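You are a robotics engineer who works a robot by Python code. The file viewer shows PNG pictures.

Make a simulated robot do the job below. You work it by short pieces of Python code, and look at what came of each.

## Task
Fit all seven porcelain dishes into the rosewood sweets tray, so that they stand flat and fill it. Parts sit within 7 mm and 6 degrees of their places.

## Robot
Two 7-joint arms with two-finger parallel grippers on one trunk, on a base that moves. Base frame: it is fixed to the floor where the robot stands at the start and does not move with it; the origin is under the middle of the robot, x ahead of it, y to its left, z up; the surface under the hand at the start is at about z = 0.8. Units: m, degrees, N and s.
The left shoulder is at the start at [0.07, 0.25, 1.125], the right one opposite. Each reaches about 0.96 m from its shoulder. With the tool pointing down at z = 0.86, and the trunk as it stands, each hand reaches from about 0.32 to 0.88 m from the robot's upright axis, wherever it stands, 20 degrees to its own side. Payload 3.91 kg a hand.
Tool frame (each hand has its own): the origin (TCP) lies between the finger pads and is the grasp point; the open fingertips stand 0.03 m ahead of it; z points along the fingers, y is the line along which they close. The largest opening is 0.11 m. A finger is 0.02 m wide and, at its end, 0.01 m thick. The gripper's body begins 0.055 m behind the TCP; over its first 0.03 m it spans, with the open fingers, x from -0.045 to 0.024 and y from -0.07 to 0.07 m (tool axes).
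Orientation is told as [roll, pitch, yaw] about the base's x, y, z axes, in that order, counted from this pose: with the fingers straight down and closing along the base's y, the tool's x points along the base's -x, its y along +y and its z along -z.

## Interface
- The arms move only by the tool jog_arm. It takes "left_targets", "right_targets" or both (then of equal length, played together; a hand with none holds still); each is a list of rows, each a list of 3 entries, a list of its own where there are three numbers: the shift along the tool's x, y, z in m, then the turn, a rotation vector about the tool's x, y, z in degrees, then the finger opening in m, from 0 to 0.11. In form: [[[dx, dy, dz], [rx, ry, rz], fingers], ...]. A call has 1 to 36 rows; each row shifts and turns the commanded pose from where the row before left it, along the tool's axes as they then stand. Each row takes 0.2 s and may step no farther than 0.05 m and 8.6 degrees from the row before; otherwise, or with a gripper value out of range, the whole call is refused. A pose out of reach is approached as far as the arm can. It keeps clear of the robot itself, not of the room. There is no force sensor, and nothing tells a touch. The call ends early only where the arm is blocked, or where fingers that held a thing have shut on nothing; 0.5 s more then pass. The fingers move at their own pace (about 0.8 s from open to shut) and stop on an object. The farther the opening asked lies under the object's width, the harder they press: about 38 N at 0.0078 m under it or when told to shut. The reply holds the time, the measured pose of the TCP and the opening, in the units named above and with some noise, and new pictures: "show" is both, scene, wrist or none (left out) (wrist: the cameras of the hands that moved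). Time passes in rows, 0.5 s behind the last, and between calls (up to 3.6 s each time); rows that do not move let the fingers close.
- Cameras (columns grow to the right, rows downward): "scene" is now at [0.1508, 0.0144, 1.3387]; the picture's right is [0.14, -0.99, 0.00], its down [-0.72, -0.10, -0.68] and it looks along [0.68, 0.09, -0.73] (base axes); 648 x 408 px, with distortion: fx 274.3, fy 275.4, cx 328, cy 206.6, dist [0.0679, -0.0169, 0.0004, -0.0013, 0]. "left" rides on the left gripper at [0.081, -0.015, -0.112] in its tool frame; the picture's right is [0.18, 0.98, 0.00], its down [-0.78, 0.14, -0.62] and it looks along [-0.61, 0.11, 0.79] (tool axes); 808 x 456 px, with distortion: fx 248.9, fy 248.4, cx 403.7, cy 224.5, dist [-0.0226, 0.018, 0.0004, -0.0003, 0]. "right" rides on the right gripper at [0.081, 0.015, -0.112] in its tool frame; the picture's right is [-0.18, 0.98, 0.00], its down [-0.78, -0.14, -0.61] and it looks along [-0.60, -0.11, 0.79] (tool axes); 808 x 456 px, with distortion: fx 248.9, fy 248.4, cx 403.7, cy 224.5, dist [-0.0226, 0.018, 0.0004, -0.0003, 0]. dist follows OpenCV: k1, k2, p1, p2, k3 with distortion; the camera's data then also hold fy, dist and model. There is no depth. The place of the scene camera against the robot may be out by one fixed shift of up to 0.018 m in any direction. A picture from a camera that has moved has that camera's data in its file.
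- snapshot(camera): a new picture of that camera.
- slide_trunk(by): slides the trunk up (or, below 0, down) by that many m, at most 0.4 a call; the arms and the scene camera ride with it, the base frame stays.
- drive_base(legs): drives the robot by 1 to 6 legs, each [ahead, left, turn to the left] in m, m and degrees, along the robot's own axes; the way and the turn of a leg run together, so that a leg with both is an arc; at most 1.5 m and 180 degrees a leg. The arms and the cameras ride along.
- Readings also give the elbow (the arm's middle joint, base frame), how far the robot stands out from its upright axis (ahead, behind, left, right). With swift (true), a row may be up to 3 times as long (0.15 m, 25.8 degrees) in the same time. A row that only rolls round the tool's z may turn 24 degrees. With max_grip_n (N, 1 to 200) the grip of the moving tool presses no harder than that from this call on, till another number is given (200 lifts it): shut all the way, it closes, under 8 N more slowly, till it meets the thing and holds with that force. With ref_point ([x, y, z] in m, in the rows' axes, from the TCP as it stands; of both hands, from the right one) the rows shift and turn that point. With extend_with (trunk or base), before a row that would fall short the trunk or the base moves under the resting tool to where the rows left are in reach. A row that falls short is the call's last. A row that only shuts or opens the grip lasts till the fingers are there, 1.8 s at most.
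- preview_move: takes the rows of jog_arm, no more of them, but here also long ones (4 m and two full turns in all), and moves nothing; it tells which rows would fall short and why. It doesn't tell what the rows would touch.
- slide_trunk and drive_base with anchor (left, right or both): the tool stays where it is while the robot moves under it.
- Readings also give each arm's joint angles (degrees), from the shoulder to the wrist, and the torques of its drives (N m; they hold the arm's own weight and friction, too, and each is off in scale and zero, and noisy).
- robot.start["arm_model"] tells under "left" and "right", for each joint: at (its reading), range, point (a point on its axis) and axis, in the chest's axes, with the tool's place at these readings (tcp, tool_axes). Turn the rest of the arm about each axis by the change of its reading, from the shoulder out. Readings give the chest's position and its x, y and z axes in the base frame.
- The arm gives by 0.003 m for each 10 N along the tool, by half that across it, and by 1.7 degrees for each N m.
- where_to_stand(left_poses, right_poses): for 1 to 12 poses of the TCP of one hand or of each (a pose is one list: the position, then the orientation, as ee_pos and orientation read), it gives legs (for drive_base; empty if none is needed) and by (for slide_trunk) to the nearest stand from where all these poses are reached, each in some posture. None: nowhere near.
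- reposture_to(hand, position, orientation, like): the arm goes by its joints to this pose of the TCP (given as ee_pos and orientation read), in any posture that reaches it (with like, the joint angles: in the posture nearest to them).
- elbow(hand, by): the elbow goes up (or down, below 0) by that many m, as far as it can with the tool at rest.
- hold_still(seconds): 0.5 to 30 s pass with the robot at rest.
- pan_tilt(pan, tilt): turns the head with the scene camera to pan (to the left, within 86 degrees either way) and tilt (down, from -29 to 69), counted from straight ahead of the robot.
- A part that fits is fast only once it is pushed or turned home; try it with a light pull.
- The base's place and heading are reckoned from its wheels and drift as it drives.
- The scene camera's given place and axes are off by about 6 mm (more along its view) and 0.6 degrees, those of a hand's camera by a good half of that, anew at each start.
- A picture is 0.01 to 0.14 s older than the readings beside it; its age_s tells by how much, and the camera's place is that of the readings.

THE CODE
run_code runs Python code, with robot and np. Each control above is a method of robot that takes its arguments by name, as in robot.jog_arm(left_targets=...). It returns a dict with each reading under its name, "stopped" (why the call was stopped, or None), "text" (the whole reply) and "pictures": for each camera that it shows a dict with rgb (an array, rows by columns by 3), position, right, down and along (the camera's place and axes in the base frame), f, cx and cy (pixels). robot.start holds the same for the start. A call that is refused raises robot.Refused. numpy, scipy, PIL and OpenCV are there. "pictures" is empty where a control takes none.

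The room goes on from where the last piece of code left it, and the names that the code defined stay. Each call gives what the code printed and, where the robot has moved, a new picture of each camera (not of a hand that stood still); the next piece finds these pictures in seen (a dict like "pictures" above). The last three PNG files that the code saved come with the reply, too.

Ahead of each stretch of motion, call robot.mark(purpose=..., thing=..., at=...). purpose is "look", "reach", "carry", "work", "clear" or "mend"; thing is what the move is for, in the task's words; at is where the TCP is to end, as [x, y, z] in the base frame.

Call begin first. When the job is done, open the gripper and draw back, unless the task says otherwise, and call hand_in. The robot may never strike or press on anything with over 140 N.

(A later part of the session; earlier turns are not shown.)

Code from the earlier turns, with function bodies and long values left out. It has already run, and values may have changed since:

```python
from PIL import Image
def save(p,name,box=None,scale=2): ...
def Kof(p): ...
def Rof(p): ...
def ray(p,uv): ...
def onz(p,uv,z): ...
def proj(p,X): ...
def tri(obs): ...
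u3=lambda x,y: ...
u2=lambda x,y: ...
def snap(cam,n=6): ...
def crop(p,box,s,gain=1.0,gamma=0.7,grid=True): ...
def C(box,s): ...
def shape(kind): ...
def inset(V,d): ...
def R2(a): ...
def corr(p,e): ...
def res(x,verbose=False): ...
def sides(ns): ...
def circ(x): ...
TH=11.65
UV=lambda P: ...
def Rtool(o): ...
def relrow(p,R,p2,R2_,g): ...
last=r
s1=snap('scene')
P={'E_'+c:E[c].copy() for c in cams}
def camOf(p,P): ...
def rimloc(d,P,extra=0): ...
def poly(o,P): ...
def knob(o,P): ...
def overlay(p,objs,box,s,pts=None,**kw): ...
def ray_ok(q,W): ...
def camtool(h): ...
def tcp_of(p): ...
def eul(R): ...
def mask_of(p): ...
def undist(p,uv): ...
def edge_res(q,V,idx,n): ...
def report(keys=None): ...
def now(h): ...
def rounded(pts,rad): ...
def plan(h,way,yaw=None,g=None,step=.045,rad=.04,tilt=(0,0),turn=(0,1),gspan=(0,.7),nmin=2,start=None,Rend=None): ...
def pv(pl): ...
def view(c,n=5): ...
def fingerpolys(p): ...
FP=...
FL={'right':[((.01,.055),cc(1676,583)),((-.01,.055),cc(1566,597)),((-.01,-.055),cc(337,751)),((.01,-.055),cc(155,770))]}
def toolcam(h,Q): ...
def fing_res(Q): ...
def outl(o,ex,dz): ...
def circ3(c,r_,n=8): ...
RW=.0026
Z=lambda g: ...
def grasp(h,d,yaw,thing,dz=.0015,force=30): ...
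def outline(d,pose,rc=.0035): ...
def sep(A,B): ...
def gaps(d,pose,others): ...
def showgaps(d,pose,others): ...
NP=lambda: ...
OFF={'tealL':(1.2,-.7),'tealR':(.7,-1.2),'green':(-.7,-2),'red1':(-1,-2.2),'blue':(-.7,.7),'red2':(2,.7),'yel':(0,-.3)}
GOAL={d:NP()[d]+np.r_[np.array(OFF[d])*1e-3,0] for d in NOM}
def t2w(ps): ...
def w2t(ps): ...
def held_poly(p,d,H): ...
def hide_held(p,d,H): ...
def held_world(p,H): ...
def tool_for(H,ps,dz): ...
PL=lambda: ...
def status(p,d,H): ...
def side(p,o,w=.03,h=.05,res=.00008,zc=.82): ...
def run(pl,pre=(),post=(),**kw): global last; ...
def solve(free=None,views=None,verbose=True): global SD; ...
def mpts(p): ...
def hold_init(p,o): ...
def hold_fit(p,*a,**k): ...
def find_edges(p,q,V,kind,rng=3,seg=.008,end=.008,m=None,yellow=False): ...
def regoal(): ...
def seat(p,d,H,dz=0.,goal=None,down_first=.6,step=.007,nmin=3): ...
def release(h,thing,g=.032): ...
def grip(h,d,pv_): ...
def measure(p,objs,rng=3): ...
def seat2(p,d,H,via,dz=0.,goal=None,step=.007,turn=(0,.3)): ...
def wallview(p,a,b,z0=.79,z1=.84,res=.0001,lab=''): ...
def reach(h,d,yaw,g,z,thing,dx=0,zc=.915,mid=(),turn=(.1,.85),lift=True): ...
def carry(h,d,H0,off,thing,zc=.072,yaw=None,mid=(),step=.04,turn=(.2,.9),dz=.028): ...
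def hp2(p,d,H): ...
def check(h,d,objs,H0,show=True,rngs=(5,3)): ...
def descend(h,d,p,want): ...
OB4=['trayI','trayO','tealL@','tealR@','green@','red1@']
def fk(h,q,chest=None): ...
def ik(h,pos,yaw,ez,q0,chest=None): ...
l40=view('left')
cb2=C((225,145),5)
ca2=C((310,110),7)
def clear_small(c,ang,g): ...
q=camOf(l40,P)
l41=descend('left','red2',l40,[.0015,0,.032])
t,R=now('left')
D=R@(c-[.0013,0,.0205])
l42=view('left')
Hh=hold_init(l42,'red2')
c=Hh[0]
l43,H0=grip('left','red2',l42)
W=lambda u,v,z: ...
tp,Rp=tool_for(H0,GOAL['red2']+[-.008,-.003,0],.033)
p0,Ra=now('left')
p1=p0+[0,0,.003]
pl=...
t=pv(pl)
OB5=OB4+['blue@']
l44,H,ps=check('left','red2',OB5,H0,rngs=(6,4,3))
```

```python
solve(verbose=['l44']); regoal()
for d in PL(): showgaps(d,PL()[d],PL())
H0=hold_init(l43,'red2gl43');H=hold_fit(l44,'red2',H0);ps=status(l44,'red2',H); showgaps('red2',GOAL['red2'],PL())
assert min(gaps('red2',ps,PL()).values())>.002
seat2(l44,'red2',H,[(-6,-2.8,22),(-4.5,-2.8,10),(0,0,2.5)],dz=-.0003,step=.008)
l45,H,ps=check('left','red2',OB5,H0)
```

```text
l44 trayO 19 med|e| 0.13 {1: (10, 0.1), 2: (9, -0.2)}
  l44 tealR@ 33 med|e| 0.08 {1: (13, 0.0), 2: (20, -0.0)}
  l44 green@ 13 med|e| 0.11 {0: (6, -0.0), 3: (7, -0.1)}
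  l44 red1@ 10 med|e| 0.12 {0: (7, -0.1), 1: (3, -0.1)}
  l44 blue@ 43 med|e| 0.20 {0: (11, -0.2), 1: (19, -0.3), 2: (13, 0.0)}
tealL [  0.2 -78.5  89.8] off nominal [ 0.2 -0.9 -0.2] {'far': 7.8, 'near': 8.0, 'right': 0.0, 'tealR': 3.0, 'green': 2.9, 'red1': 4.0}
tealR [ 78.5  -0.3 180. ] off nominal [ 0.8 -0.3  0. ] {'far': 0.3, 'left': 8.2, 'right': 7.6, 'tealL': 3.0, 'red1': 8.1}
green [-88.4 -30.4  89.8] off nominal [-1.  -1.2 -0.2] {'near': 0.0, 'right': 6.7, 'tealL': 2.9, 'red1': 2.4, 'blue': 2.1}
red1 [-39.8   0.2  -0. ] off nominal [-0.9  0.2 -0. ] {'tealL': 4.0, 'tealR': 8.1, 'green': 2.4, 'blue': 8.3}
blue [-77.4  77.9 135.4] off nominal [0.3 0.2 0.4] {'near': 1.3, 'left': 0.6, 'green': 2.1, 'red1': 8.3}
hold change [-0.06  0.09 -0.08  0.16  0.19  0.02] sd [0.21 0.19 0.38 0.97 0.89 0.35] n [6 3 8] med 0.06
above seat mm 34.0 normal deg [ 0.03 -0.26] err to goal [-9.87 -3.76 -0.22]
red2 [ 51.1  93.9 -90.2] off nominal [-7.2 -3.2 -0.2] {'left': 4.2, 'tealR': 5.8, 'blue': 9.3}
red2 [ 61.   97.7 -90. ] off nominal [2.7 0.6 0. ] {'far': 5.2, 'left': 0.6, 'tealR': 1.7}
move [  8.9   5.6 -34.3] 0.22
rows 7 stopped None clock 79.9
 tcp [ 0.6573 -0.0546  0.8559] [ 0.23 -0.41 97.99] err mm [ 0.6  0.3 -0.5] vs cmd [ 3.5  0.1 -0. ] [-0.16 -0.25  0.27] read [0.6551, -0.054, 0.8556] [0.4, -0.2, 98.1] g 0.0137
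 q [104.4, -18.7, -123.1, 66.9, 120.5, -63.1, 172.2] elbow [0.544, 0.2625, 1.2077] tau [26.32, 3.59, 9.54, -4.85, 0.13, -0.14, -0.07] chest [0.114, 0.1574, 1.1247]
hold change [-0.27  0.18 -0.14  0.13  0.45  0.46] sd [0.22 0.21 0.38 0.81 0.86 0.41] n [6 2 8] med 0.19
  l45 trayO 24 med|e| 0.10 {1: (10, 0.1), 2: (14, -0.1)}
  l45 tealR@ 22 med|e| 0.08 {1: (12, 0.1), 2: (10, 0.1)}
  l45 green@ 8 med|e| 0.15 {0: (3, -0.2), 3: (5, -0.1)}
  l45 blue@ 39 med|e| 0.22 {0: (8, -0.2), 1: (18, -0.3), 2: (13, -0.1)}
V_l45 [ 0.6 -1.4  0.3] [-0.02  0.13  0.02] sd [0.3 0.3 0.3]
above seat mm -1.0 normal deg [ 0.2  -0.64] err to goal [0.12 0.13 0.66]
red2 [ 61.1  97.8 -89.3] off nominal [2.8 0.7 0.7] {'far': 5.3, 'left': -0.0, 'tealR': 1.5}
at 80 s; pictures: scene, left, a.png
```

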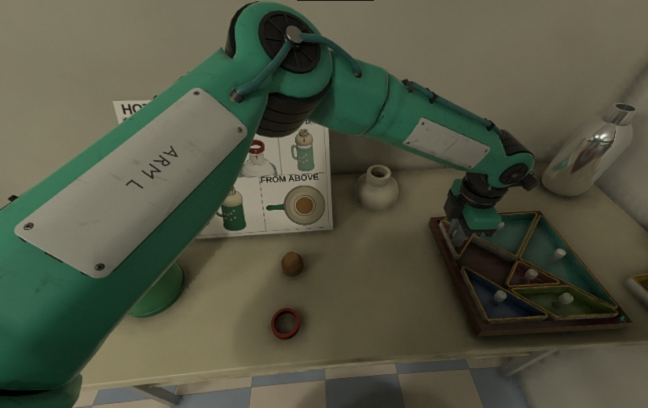

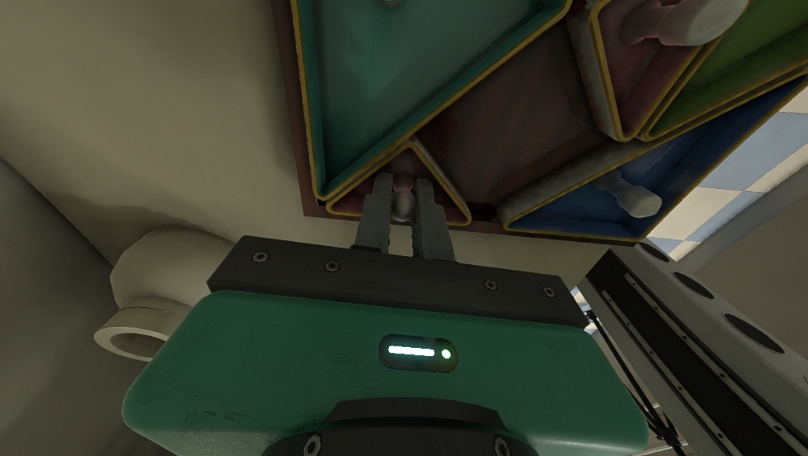

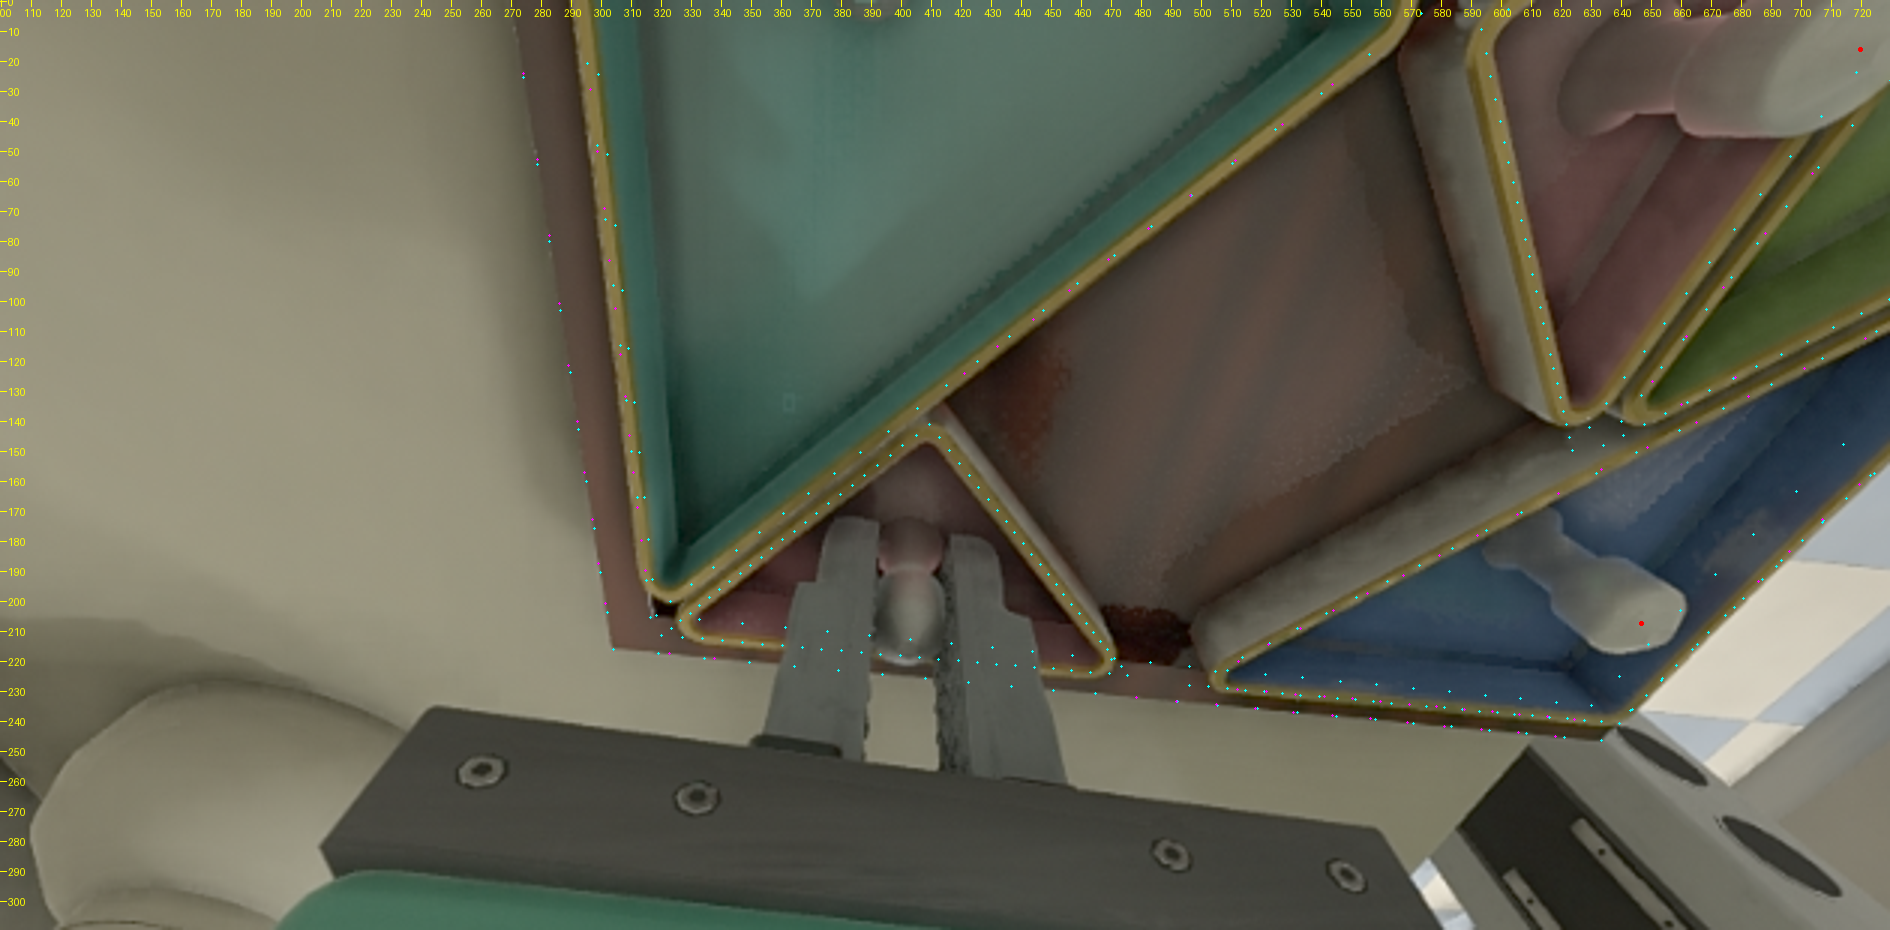

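```python
P['red2@']=t2w(ps)
release('left','small red dish (far)',.0195)
OB6=OB5+['red2@']
l46=view('left'); P['V_l46']=P['V_l45'].copy(); measure(l46,OB6,3)
p0,Ra=now('left'); tgt=[.59,.25,1.05]
pl=plan('left',[np.r_[p0[:2],.94],tgt],yaw=60,g=.06,rad=.035,step=.044,turn=(.15,1),gspan=(.2,.8))
t=pv(pl);print(t); assert t.startswith('every')
robot.mark(purpose='clear',thing='small red dish (far)',at=tgt)
run(pl)
s47=view('scene'); measure(s47,OB6,1.8); r48=view('right'); P['V_r48']=P['V_r38'].copy(); measure(r48,['yel','trayO'],4)
solve(verbose=['l46','s47','r48']); regoal()
for d in PL(): showgaps(d,PL()[d],PL())
from scipy.optimize import minimize
def sc_y(x):
    g=gaps('yel',NP()['yel']+x*[1e-3,1e-3,1],PL()); v=np.array(list(g.values()))*1e3; return np.log(np.exp(-1.5*v).sum())
x=minimize(sc_y,np.zeros(3)+.3,method='Nelder-Mead').x; GOAL['yel']=NP()['yel']+x*[1e-3,1e-3,1]; showgaps('yel',GOAL['yel'],PL())
print('yellow in tool',hold_init(r48,'yel')[0])
overlay(s47,OB6,(420,195,648,345),7,gamma=.55).save('c.png')
overlay(r48,['yel'],(310,110,500,280),6,gamma=.6).save('a.png')
```

```text
rows 1 stopped None clock 80.5
 tcp [ 0.657  -0.0549  0.856 ] [ 0.3  -0.46 98.02] err mm [-0.3 -0.3  0.1] vs cmd [ 3.2 -0.2  0.1] [-0.1  -0.31  0.3 ] read [0.6548, -0.0543, 0.8556] [0.3, -0.4, 98.2] g 0.0198
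 q [104.4, -18.7, -123.0, 66.7, 120.6, -63.2, 172.1] elbow [0.5443, 0.2651, 1.2046] tau [25.93, 2.43, 8.94, -4.77, 0.05, -0.07, -0.09] chest [0.1138, 0.1574, 1.1247]
every row is in reach
rows 12 stopped None clock 83.4
 tcp [0.5887 0.251  1.0484] [-0.07  0.19 60.07] err mm [-1.3  1.  -1.6] vs cmd [ 0.1 -0.6  0.1] [ 0.04 -0.11  0.37] read [0.5883, 0.2502, 1.0479] [-0.1, 0.2, 60.0] g 0.0602
 q [127.4, 30.0, -115.1, 115.1, 117.9, -73.4, 134.2] elbow [0.4664, 0.5931, 1.3316] tau [20.84, -4.22, 10.41, -4.91, 0.12, -0.18, -0.03] chest [0.1149, 0.1586, 1.1256]
  l46 trayO 23 med|e| 0.08 {1: (10, 0.1), 2: (13, -0.0)}
  l46 tealR@ 30 med|e| 0.10 {1: (12, 0.1), 2: (18, -0.0)}
  l46 green@ 8 med|e| 0.10 {0: (3, -0.0), 3: (5, -0.1)}
  l46 blue@ 38 med|e| 0.14 {0: (8, -0.1), 1: (17, -0.2), 2: (13, -0.1)}
  l46 red2@ 5 med|e| 0.06 {0: (2, -0.1), 2: (3, -0.1)}
  s47 trayO 24 med|e| 0.14 {2: (10, 0.2), 3: (14, 0.0)}
  s47 tealL@ 36 med|e| 0.18 {0: (3, -0.1), 1: (22, 0.2), 2: (11, -0.1)}
  s47 tealR@ 27 med|e| 0.43 {0: (9, -0.3), 1: (5, 0.7), 2: (13, 0.4)}
  s47 green@ 26 med|e| 0.26 {0: (4, -0.3), 1: (9, 0.1), 2: (6, -0.3), 3: (7, -0.1)}
  s47 red1@ 14 med|e| 0.31 {0: (6, 0.2), 1: (4, -0.5), 2: (4, -0.4)}
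  s47 blue@ 27 med|e| 0.16 {0: (10, -0.2), 1: (7, -0.1), 2: (10, -0.2)}
  s47 red2@ 19 med|e| 0.13 {0: (4, 0.5), 1: (9, 0.0), 2: (6, 0.1)}
  r48 yel 21 med|e| 0.13 {0: (4, 0.0), 1: (9, -0.0), 2: (5, 0.4), 3: (3, 0.1)}
tealL [  0.2 -78.5  89.8] off nominal [ 0.2 -0.8 -0.2] {'far': 7.8, 'near': 8.0, 'right': 0.1, 'tealR': 3.1, 'green': 2.9, 'red1': 4.0}
tealR [ 78.5  -0.2 180.1] off nominal [ 0.8 -0.2  0.1] {'far': 0.3, 'left': 8.1, 'right': 7.7, 'tealL': 3.1, 'red1': 8.2, 'red2': 1.4}
green [-88.5 -30.5  89.8] off nominal [-1.1 -1.4 -0.2] {'near': -0.1, 'right': 6.7, 'tealL': 2.9, 'red1': 2.4, 'blue': 2.3}
red1 [-39.8   0.3   0.1] off nominal [-1.   0.3  0.1] {'tealL': 4.0, 'tealR': 8.2, 'green': 2.4, 'blue': 8.4}
blue [-77.6  77.9 135.4] off nominal [0.1 0.2 0.4] {'near': 1.1, 'left': 0.6, 'green': 2.3, 'red1': 8.4}
red2 [ 60.8  97.3 -89.6] off nominal [2.5 0.1 0.4] {'far': 5.6, 'left': 0.8, 'tealR': 1.4}
yel [ 0.5 58.2  0.1] off nominal [ 0.5 -0.1  0.1] {'left': 3.3, 'tealL': 7.0, 'tealR': 2.8, 'green': 11.1, 'red1': 3.2, 'blue': 3.1, 'red2': 3.8}
yellow in tool [-0.0002  0.0004  0.017 ]
at 83 s; pictures: scene, left, c.png, a.png
```

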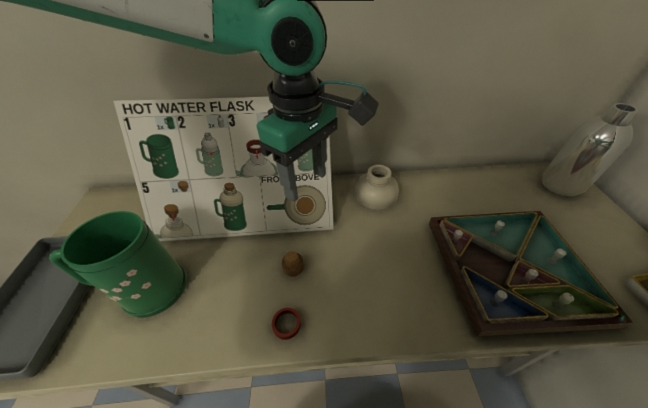

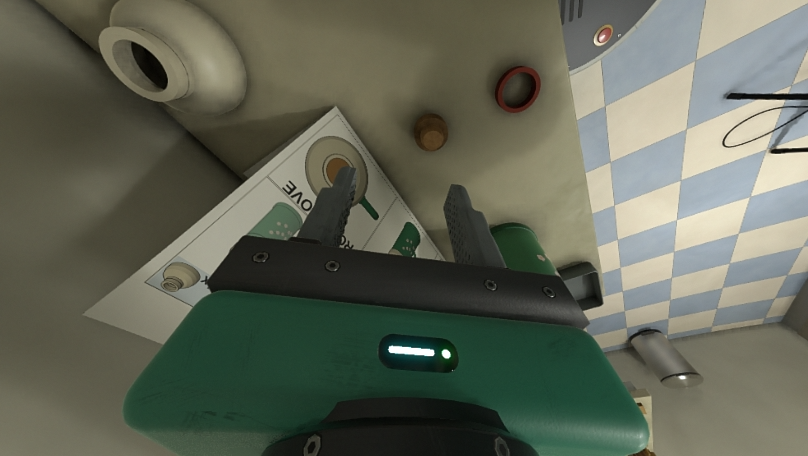

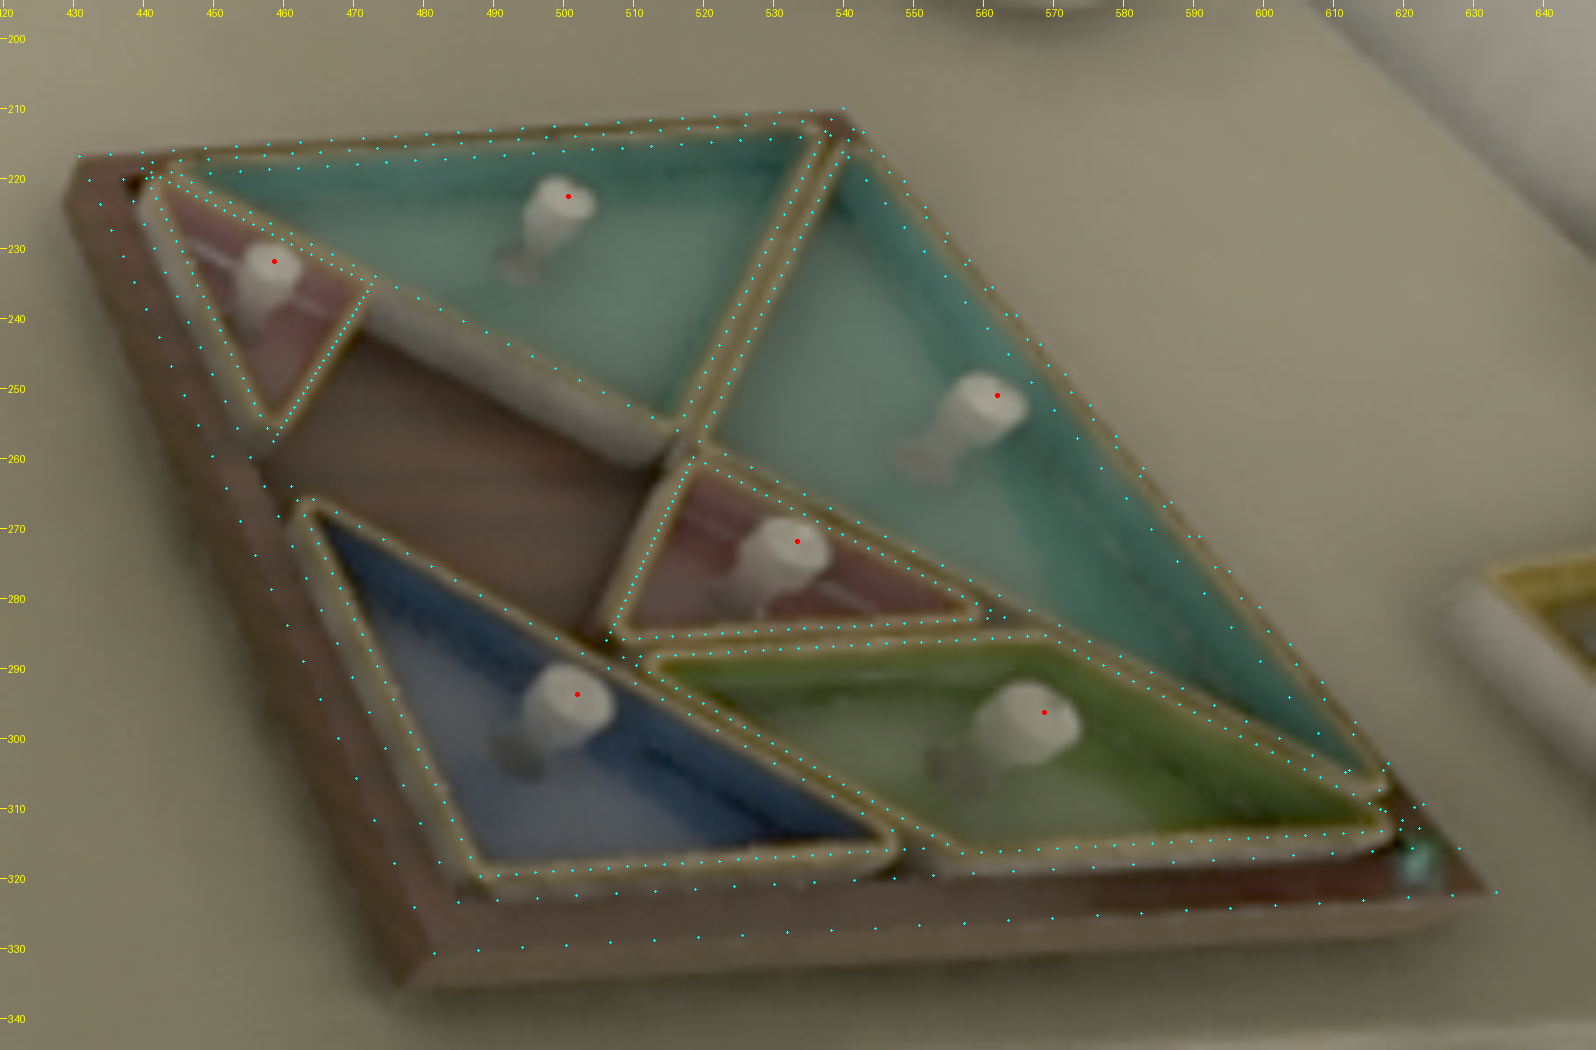

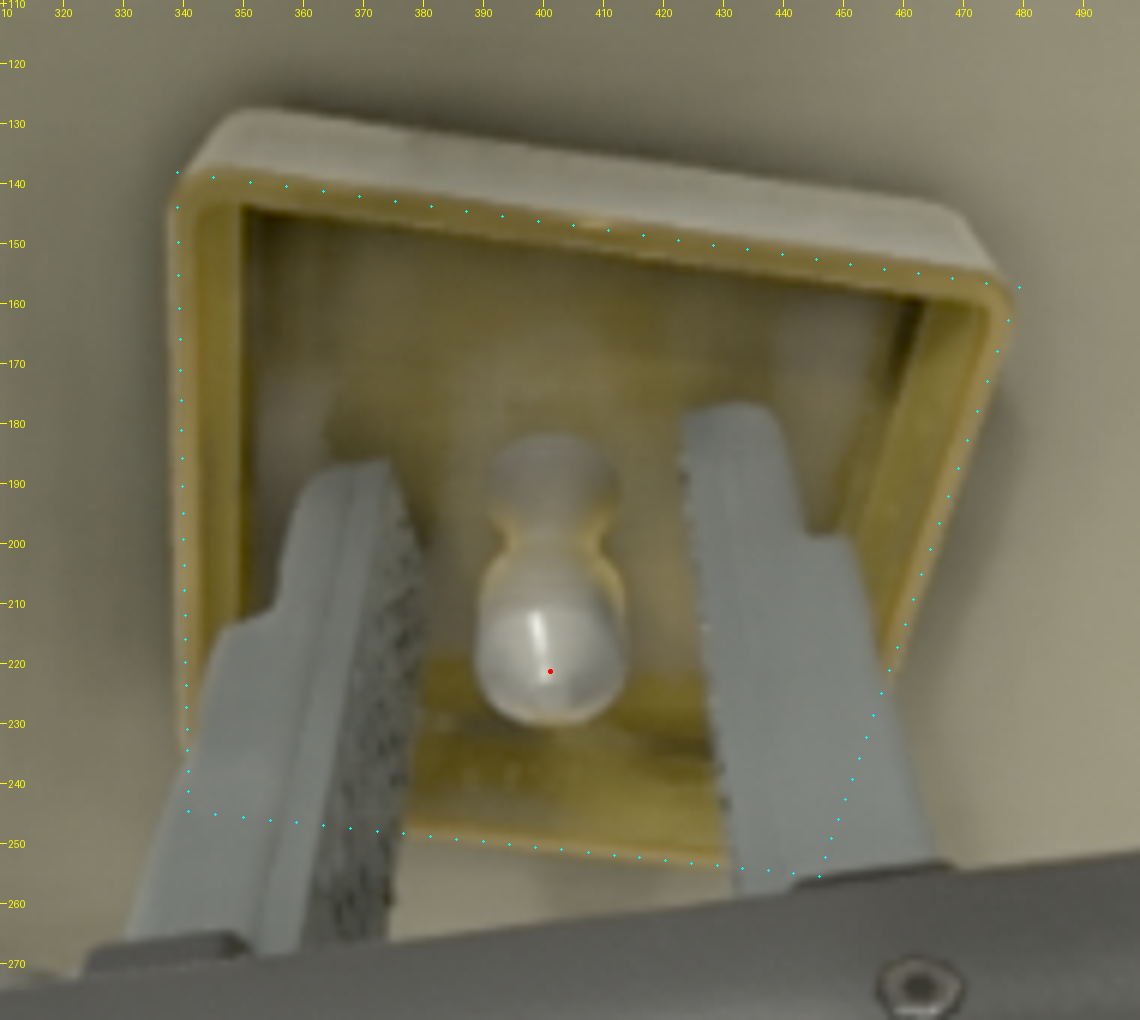

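```python
GY=GOAL['yel'].copy(); last=dict(last); last['right_grip_width']=.0312
r49,H0=grip('right','yel',r48)
assert .011<last['right_grip_width']<.017
carry('right','yel',H0,(0,0),'yellow dish',yaw=-15,zc=.076,dz=.029)
r50,H,ps=check('right','yel',OB6,H0,rngs=(4,3))
```

```text
rows 1 stopped None clock 83.9
 tcp [ 0.587  -0.417   0.8394] [ -0.14  -0.12 -54.14] err mm [0.2 0.3 0.5] vs cmd [-1.5 -3.  -4.5] [-0.22  0.12 -0.1 ] read [0.5859, -0.4149, 0.8403] [-0.1, 0.0, -54.2] g 0.0139
 q [82.0, 85.4, -95.1, 100.3, -93.3, 77.1, -110.6] elbow [0.2311, -0.4861, 1.1139] tau [13.78, 4.92, 9.18, -0.6, 0.02, -0.11, 0.15] chest [0.1148, 0.1586, 1.1256]
  r49 yelgr49 25 med|e| 0.13 {0: (7, -0.1), 1: (9, 0.0), 2: (9, -0.4)}
in hand [-0.0004  0.0004  0.0175] dish moved [0.0004 0.     0.2307]
hover [ 0.6046 -0.1073  0.8821] [ -0.0908  -0.0628 -15.4078]
every row is in reach
rows 14 stopped None clock 87.1
 tcp [ 0.6045 -0.1046  0.8838] [  0.16  -0.26 -15.23] err mm [-0.2  2.7  1.8] vs cmd [-0.9 -0.4 -3. ] [0.15 0.04 0.08] read [0.6034, -0.1051, 0.884] [0.2, -0.2, -15.3] g 0.0139
 q [86.1, 58.0, -93.2, 119.7, -95.4, 85.0, -102.8] elbow [0.4096, -0.4199, 1.1082] tau [20.28, 2.6, 8.55, -0.02, 0.05, -0.11, 0.13] chest [0.1143, 0.1592, 1.1261]
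hold change [ 0.1   0.04 -0.19  0.03  0.19 -0.06] sd [0.17 0.21 0.31 0.74 0.76 0.32] n [ 9 12 12] med 0.21
  r50 trayO 30 med|e| 0.26 {2: (16, -0.3), 3: (14, -0.2)}
  r50 tealL@ 32 med|e| 0.16 {0: (20, -0.1), 1: (12, -0.7)}
  r50 green@ 30 med|e| 0.12 {0: (8, -0.2), 1: (1, 0.9), 2: (8, 0.0), 3: (13, 0.0)}
  r50 red1@ 20 med|e| 0.06 {1: (12, 0.0), 2: (8, 0.1)}
  r50 blue@ 36 med|e| 0.27 {0: (8, 0.2), 1: (19, -0.1), 2: (9, 0.5)}
  r50 red2@ 16 med|e| 0.13 {0: (6, -0.2), 1: (10, -0.1)}
  r50 tealR@ 5 med|e| 0.26 {2: (5, -0.3)}
V_r50 [-0.8 -0.3 -0.3] [ 0.02 -0.07  0.09] sd [0.3 0.4 0.2]
above seat mm 31.0 normal deg [-0.04 -0.19] err to goal [-0.54  2.25 -0.  ]
yel [-0.1 60.4  0.1] off nominal [-0.1  2.1  0.1] {'left': 1.1, 'tealL': 9.3, 'tealR': 4.8, 'red1': 4.4, 'blue': 1.1, 'red2': 2.6}
at 87 s; pictures: scene, right, a.png
```

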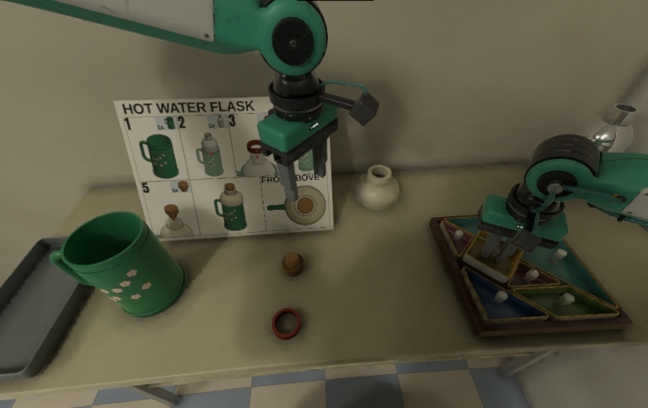

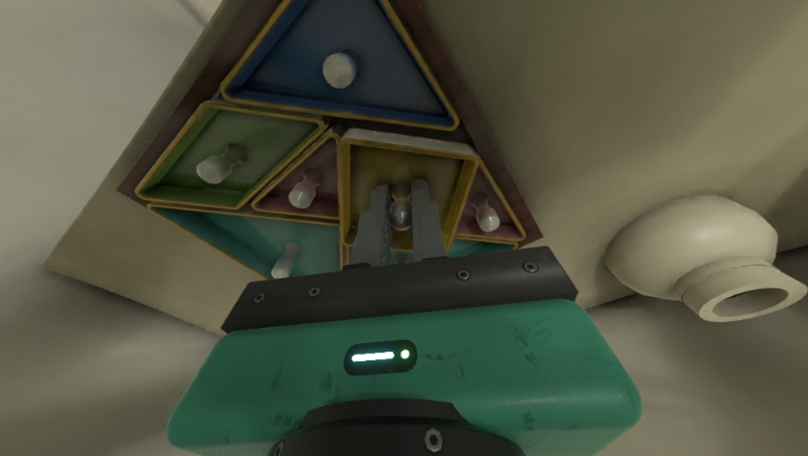

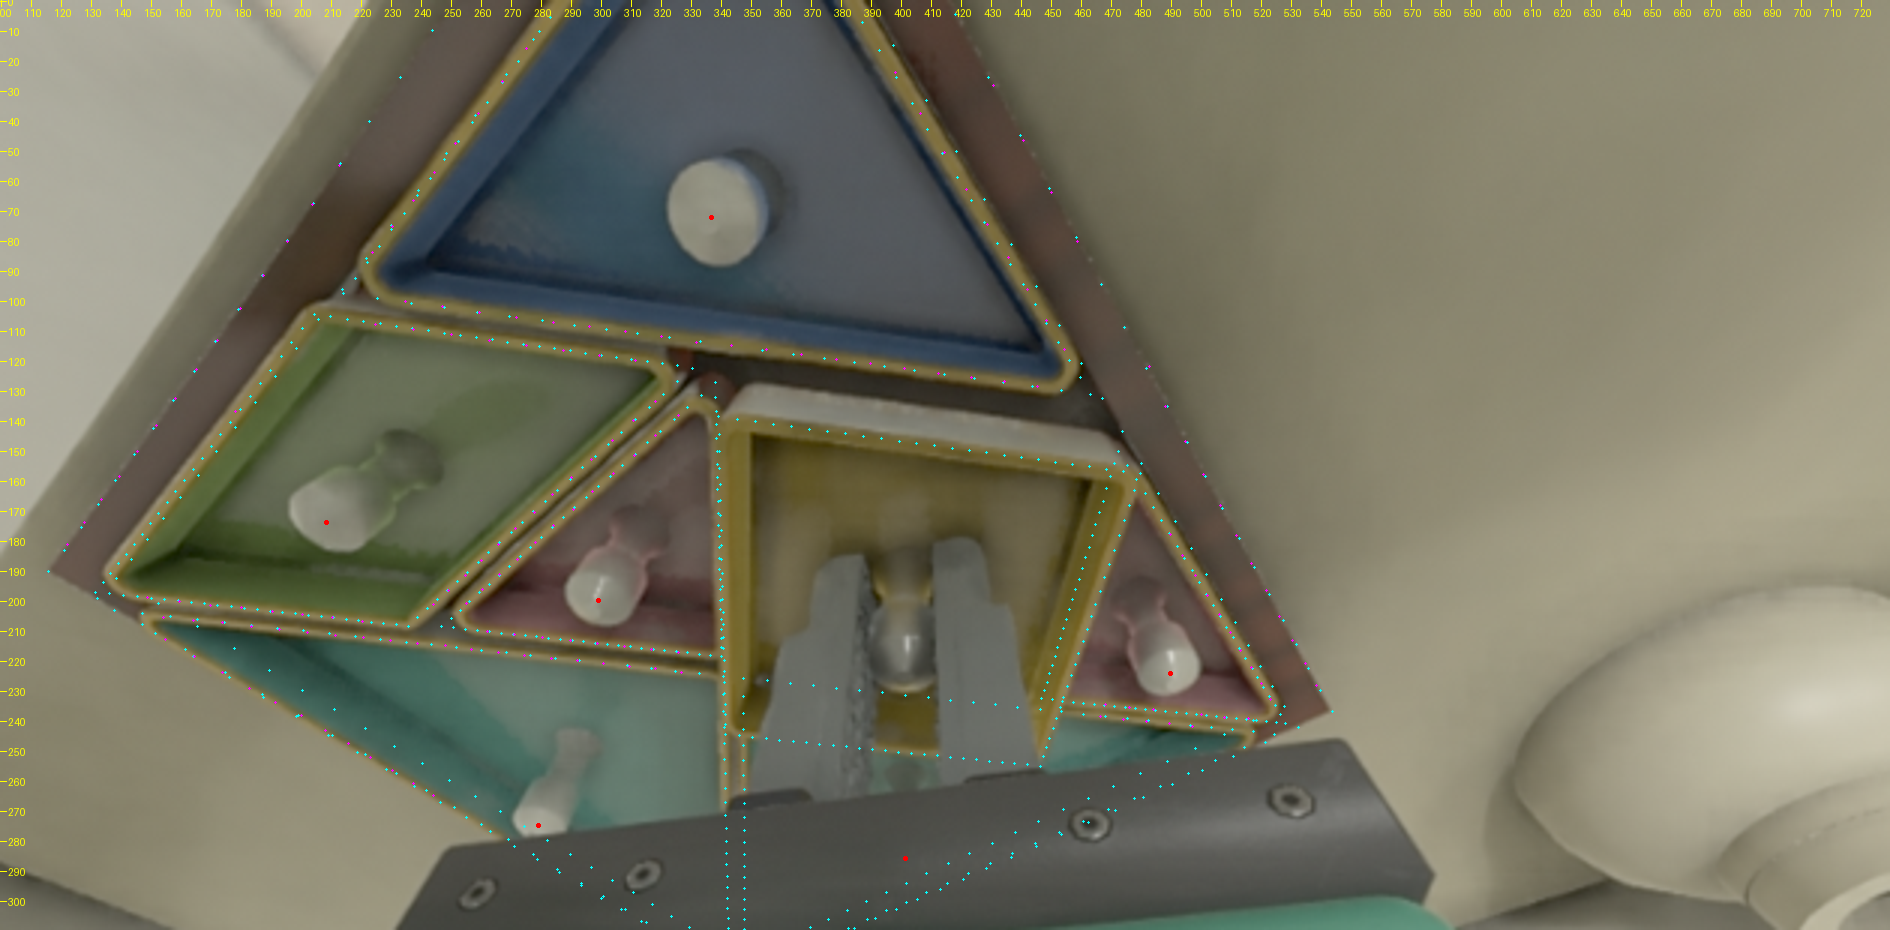

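```python
seat2(r50,'yel',H,[(0,0,26)],dz=.016,step=.008)
r51,H,ps=check('right','yel',OB6,H0,rngs=(3.5,2.5))
zz=held_world(r51,H)[0][2]-P['zrim'][0]-P['floor'][0]
if zz<.019 and min(gaps('yel',ps,PL()).values())>.0008:
    seat2(r51,'yel',H,[(0,0,10)],dz=-.0003,step=.008)
    r52,H,ps=check('right','yel',OB6,H0,rngs=(3,2.5))
```

```text
move [  1.   -2.1 -15. ] 0.0
rows 4 stopped None clock 88.2
 tcp [ 0.6053 -0.106   0.8704] [  0.34  -0.22 -15.28] err mm [-0.2  0.7  1.6] vs cmd [-1.1  0.3 -1.4] [0.33 0.08 0.03] read [0.6041, -0.1062, 0.8704] [0.2, -0.2, -15.4] g 0.0139
 q [84.7, 57.9, -93.8, 119.1, -96.9, 83.8, -103.1] elbow [0.4067, -0.42, 1.1032] tau [20.17, 2.18, 8.72, -0.01, 0.03, -0.09, 0.19] chest [0.1143, 0.1591, 1.1261]
hold change [ 0.01  0.13 -0.07  0.4  -0.1   0.18] sd [0.18 0.23 0.31 0.61 0.61 0.35] n [ 9 12  5  1] med 0.12
  r51 trayO 30 med|e| 0.18 {2: (16, -0.2), 3: (14, -0.1)}
  r51 tealL@ 29 med|e| 0.16 {0: (20, -0.1), 1: (9, -0.4)}
  r51 green@ 31 med|e| 0.10 {0: (8, -0.2), 1: (2, 0.6), 2: (8, -0.1), 3: (13, -0.0)}
  r51 red1@ 20 med|e| 0.03 {1: (12, 0.0), 2: (8, 0.0)}
  r51 blue@ 25 med|e| 0.47 {0: (7, 0.5), 1: (9, 0.0), 2: (9, 0.7)}
  r51 red2@ 11 med|e| 0.12 {0: (1, -0.1), 1: (10, 0.1)}
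V_r51 [-0.8 -0.4  0.6] [-0.03 -0.09  0.02] sd [0.3 0.3 0.2]
above seat mm 16.8 normal deg [-0.29 -0.71] err to goal [0.49 0.52 0.24]
yel [ 1.  58.7  0.3] off nominal [1.  0.4 0.3] {'left': 2.8, 'tealL': 7.6, 'tealR': 2.7, 'green': 11.6, 'red1': 3.8, 'blue': 3.2, 'red2': 3.2}
move [ -0.4  -0.6 -17.1] -0.24
rows 4 stopped None clock 89.3
 tcp [ 0.6056 -0.1081  0.8552] [  0.22  -0.19 -15.81] err mm [ 0.7 -1.5  1.8] vs cmd [-0.4 -1.   0.4] [ 0.21  0.11 -0.26] read [0.6053, -0.1055, 0.8559] [0.2, -0.1, -15.8] g 0.0139
 q [84.2, 57.7, -95.8, 118.6, -98.1, 81.9, -102.7] elbow [0.4081, -0.4191, 1.0996] tau [18.11, 2.87, 6.57, -0.08, 0.27, -0.06, 0.06] chest [0.1138, 0.1597, 1.1263]
hold change [ 0.25 -0.06 -0.07  0.08  0.16  0.03] sd [0.18 0.23 0.36 0.79 0.88 0.37] n [ 5 12  9] med 0.18
  r52 trayO 31 med|e| 0.20 {2: (15, -0.3), 3: (16, -0.1)}
  r52 tealL@ 30 med|e| 0.20 {0: (20, -0.1), 1: (10, -0.7)}
  r52 green@ 29 med|e| 0.11 {0: (8, -0.2), 2: (8, -0.0), 3: (13, -0.0)}
  r52 red1@ 17 med|e| 0.06 {1: (12, 0.0), 2: (5, 0.0)}
  r52 blue@ 25 med|e| 0.52 {0: (7, 0.7), 1: (9, 0.0), 2: (9, 0.6)}
  r52 red2@ 8 med|e| 0.13 {1: (8, 0.0)}
V_r52 [ 0.4 -1.4 -0.7] [ 0.02 -0.05  0.01] sd [0.3 0.3 0.2]
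above seat mm 1.9 normal deg [-0.01 -0.29] err to goal [-0.46  0.33 -0.4 ]
yel [ 0.  58.5 -0.3] off nominal [ 0.   0.2 -0.3] {'left': 3.0, 'tealL': 7.4, 'tealR': 3.1, 'green': 11.2, 'red1': 2.9, 'blue': 2.3, 'red2': 3.7}
at 89 s; pictures: scene, right, a.png
```

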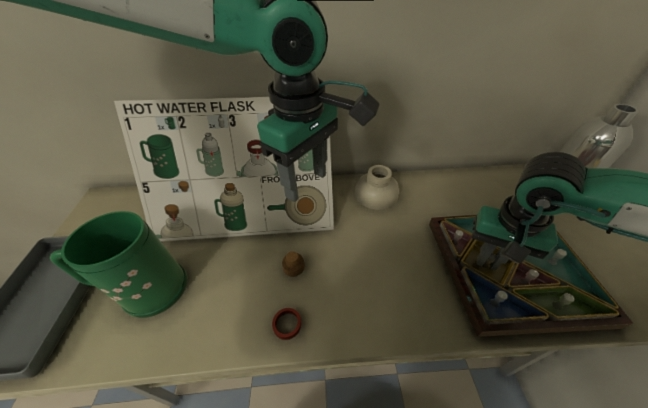

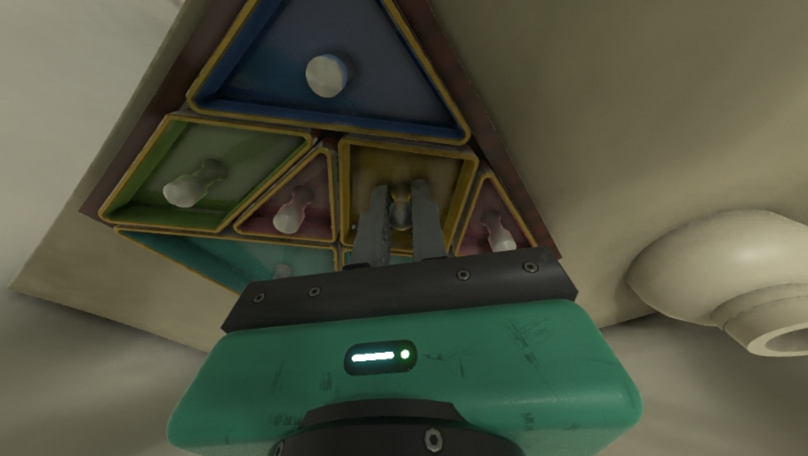

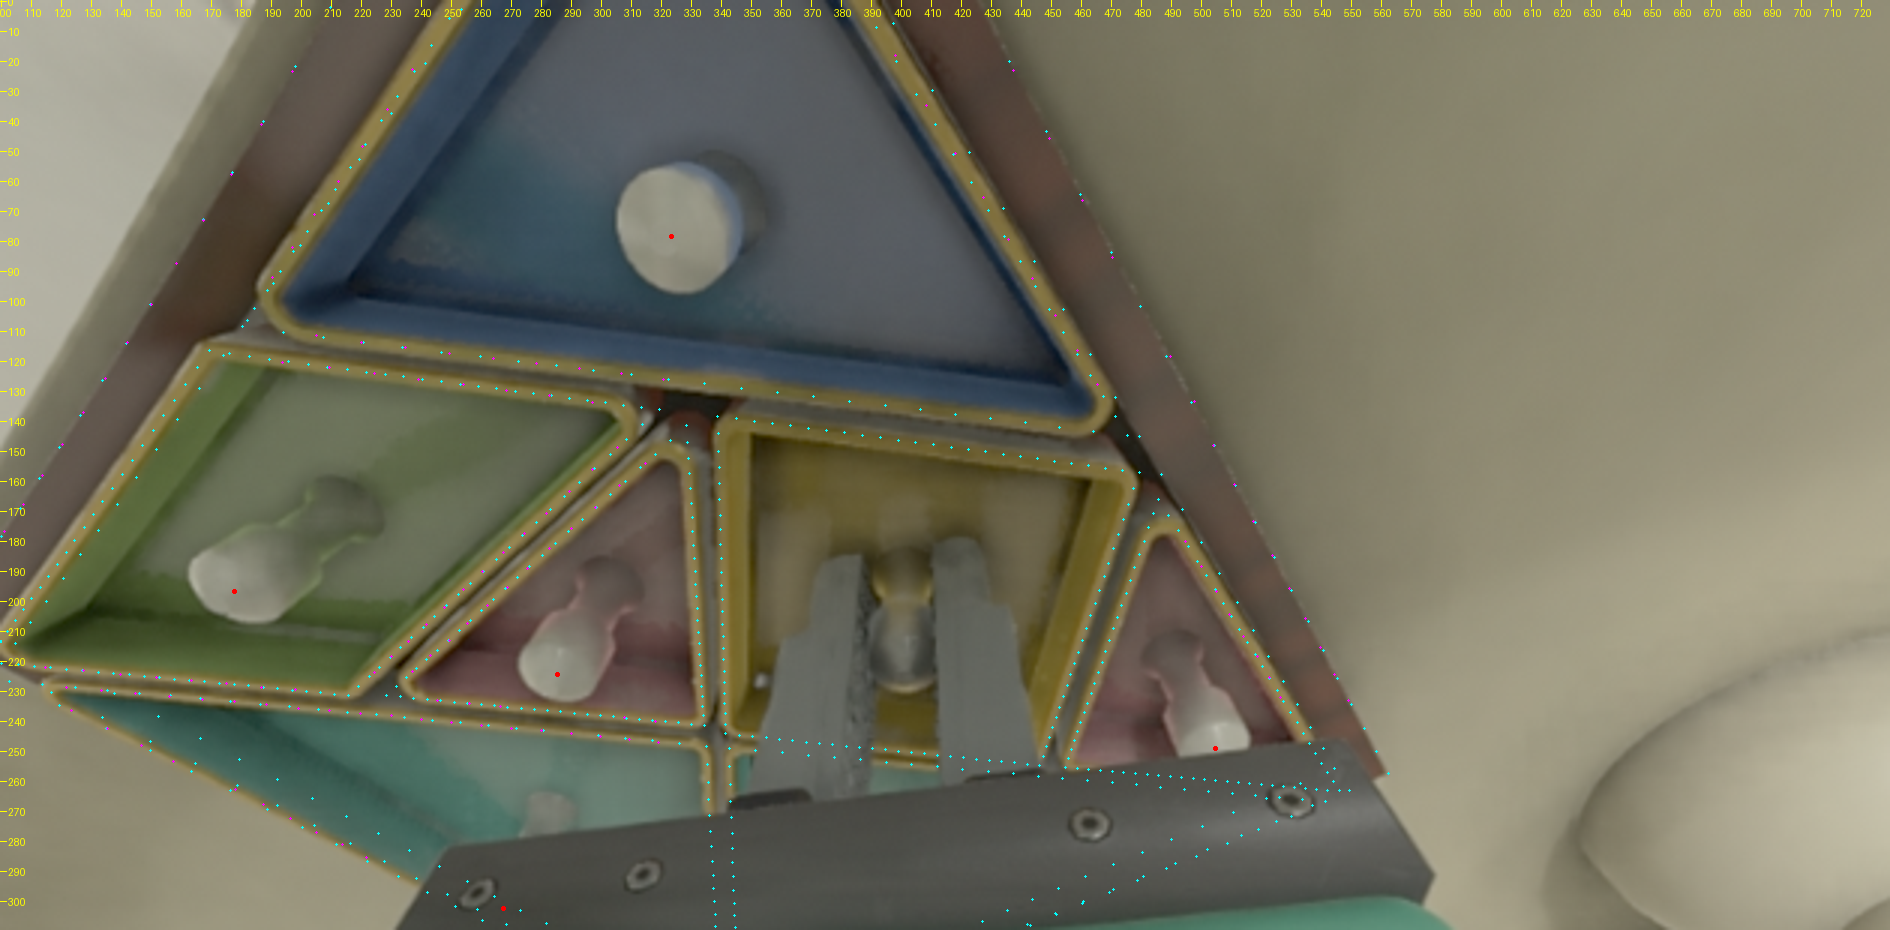

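```python
P['yel@']=t2w(ps)
release('right','yellow dish',.032)
OB7=OB6+['yel@']
r53=view('right'); P['V_r53']=P['V_r52'].copy(); measure(r53,OB7,3)
p0,Ra=now('right'); tgt=[.555,-.135,1.03]
pl=plan('right',[np.r_[p0[:2],.93],tgt],yaw=-5,g=.11,rad=.03,step=.044,turn=(.3,1),gspan=(.3,.9))
t=pv(pl);print(t,[round(r[2],3) for r in pl['rows']]); assert t.startswith('every')
robot.mark(purpose='clear',thing='yellow dish',at=tgt)
run(pl)
r54=view('right',8); s55=view('scene',8)
measure(r54,['trayO'],3); solve(free=['V_r54'],views=['r54'],verbose=False)
measure(r54,OB7,2); measure(s55,OB7,1.5); solve(verbose=['r54'])
for d in PL(): showgaps(d,PL()[d],PL())
report(['tray','floor'])
crop(r54,(190,0,620,290),4,gamma=.7,grid=False).save('a.png')
crop(s55,(420,195,648,345),7,gamma=.6,grid=False).save('b.png')
Image.fromarray(np.vstack([s1['rgb'],s55['rgb']]).astype(np.uint8)).resize((1296,1632),Image.BICUBIC).save('c.png')
```

```text
rows 1 stopped None clock 90.5
 tcp [ 0.6056 -0.1075  0.8513] [  0.16  -0.08 -15.8 ] err mm [-0.   0.6 -4. ] vs cmd [-0.4 -0.5 -3.5] [ 0.16  0.22 -0.25] read [0.6034, -0.1072, 0.8532] [0.2, 0.0, -15.8] g 0.0319
 q [84.0, 57.7, -95.9, 118.6, -98.3, 81.7, -102.7] elbow [0.4079, -0.4187, 1.0997] tau [20.29, 2.85, 8.68, 0.05, 0.22, -0.05, 0.04] chest [0.1141, 0.1592, 1.1261]
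every row is in reach [0.032, 0.032, 0.044, 0.072, 0.1, 0.11, 0.11]
rows 7 stopped None clock 92.3
 tcp [ 0.5549 -0.1352  1.0326] [-0.18 -0.08 -4.91] err mm [-0.1 -0.2  2.6] vs cmd [-0.1 -1.1 -0.9] [ 0.01  0.11 -0.16] read [0.5528, -0.1316, 1.032] [-0.3, 0.0, -5.0] g 0.1097
 q [100.5, 65.2, -84.9, 126.3, -78.0, 99.3, -112.9] elbow [0.362, -0.4452, 1.1601] tau [17.17, -0.8, 7.49, -3.01, 0.22, 0.0, 0.13] chest [0.1141, 0.1592, 1.1266]
  r54 trayO 32 med|e| 0.22 {0: (1, -0.1), 2: (15, -0.0), 3: (16, -0.2)}
  r54 tealL@ 57 med|e| 0.16 {0: (20, -0.2), 1: (22, -0.1), 2: (15, -0.3)}
  r54 tealR@ 43 med|e| 0.45 {0: (19, -0.1), 1: (20, -0.6), 2: (4, -0.4)}
  r54 green@ 42 med|e| 0.14 {0: (8, -0.2), 1: (13, 0.3), 2: (8, -0.1), 3: (13, 0.0)}
  r54 red1@ 28 med|e| 0.22 {0: (8, -0.2), 1: (12, -0.3), 2: (8, 0.1)}
  r54 blue@ 45 med|e| 0.09 {0: (13, 0.7), 1: (19, 0.0), 2: (13, 0.1)}
  r54 red2@ 14 med|e| 0.20 {0: (4, 0.1), 1: (2, 0.1), 2: (8, -0.3)}
  r54 yel@ 24 med|e| 0.12 {0: (9, 0.1), 1: (9, 0.0), 2: (4, 0.3), 3: (2, 0.6)}
tealL [  0.3 -78.5  89.9] off nominal [ 0.3 -0.8 -0.1] {'far': 7.7, 'near': 8.1, 'right': 0.2, 'tealR': 3.1, 'green': 2.9, 'red1': 4.0, 'yel': 7.2}
tealR [ 78.5  -0.2 180.1] off nominal [ 0.8 -0.2  0.1] {'far': 0.2, 'left': 8.0, 'right': 7.8, 'tealL': 3.1, 'red1': 8.3, 'red2': 1.4, 'yel': 2.6}
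green [-88.7 -30.7  89.9] off nominal [-1.3 -1.6 -0.1] {'near': -0.2, 'right': 6.4, 'tealL': 2.9, 'red1': 2.5, 'blue': 2.4, 'yel': 11.7}
red1 [-39.9   0.1   0.1] off nominal [-1.1  0.1  0.1] {'tealL': 4.0, 'tealR': 8.3, 'green': 2.5, 'blue': 8.6, 'yel': 3.2}
blue [-77.9  78.  135.5] off nominal [-0.2  0.3  0.5] {'near': 0.8, 'left': 0.4, 'green': 2.4, 'red1': 8.6, 'yel': 3.0}
red2 [ 60.8  97.4 -89.6] off nominal [2.5 0.2 0.4] {'far': 5.5, 'left': 0.7, 'tealR': 1.4, 'yel': 3.6}
yel [ 0.5 58.3 -0.3] off nominal [ 0.5  0.  -0.3] {'left': 3.2, 'tealL': 7.2, 'tealR': 2.6, 'green': 11.7, 'red1': 3.2, 'blue': 3.0, 'red2': 3.6}
tray [ 0.6164 -0.164  11.4481] sd [0.0003 0.0003 0.0573]
floor [0.0147] sd [0.0001]
at 92 s; pictures: scene, right, a.png, b.png, c.png
```

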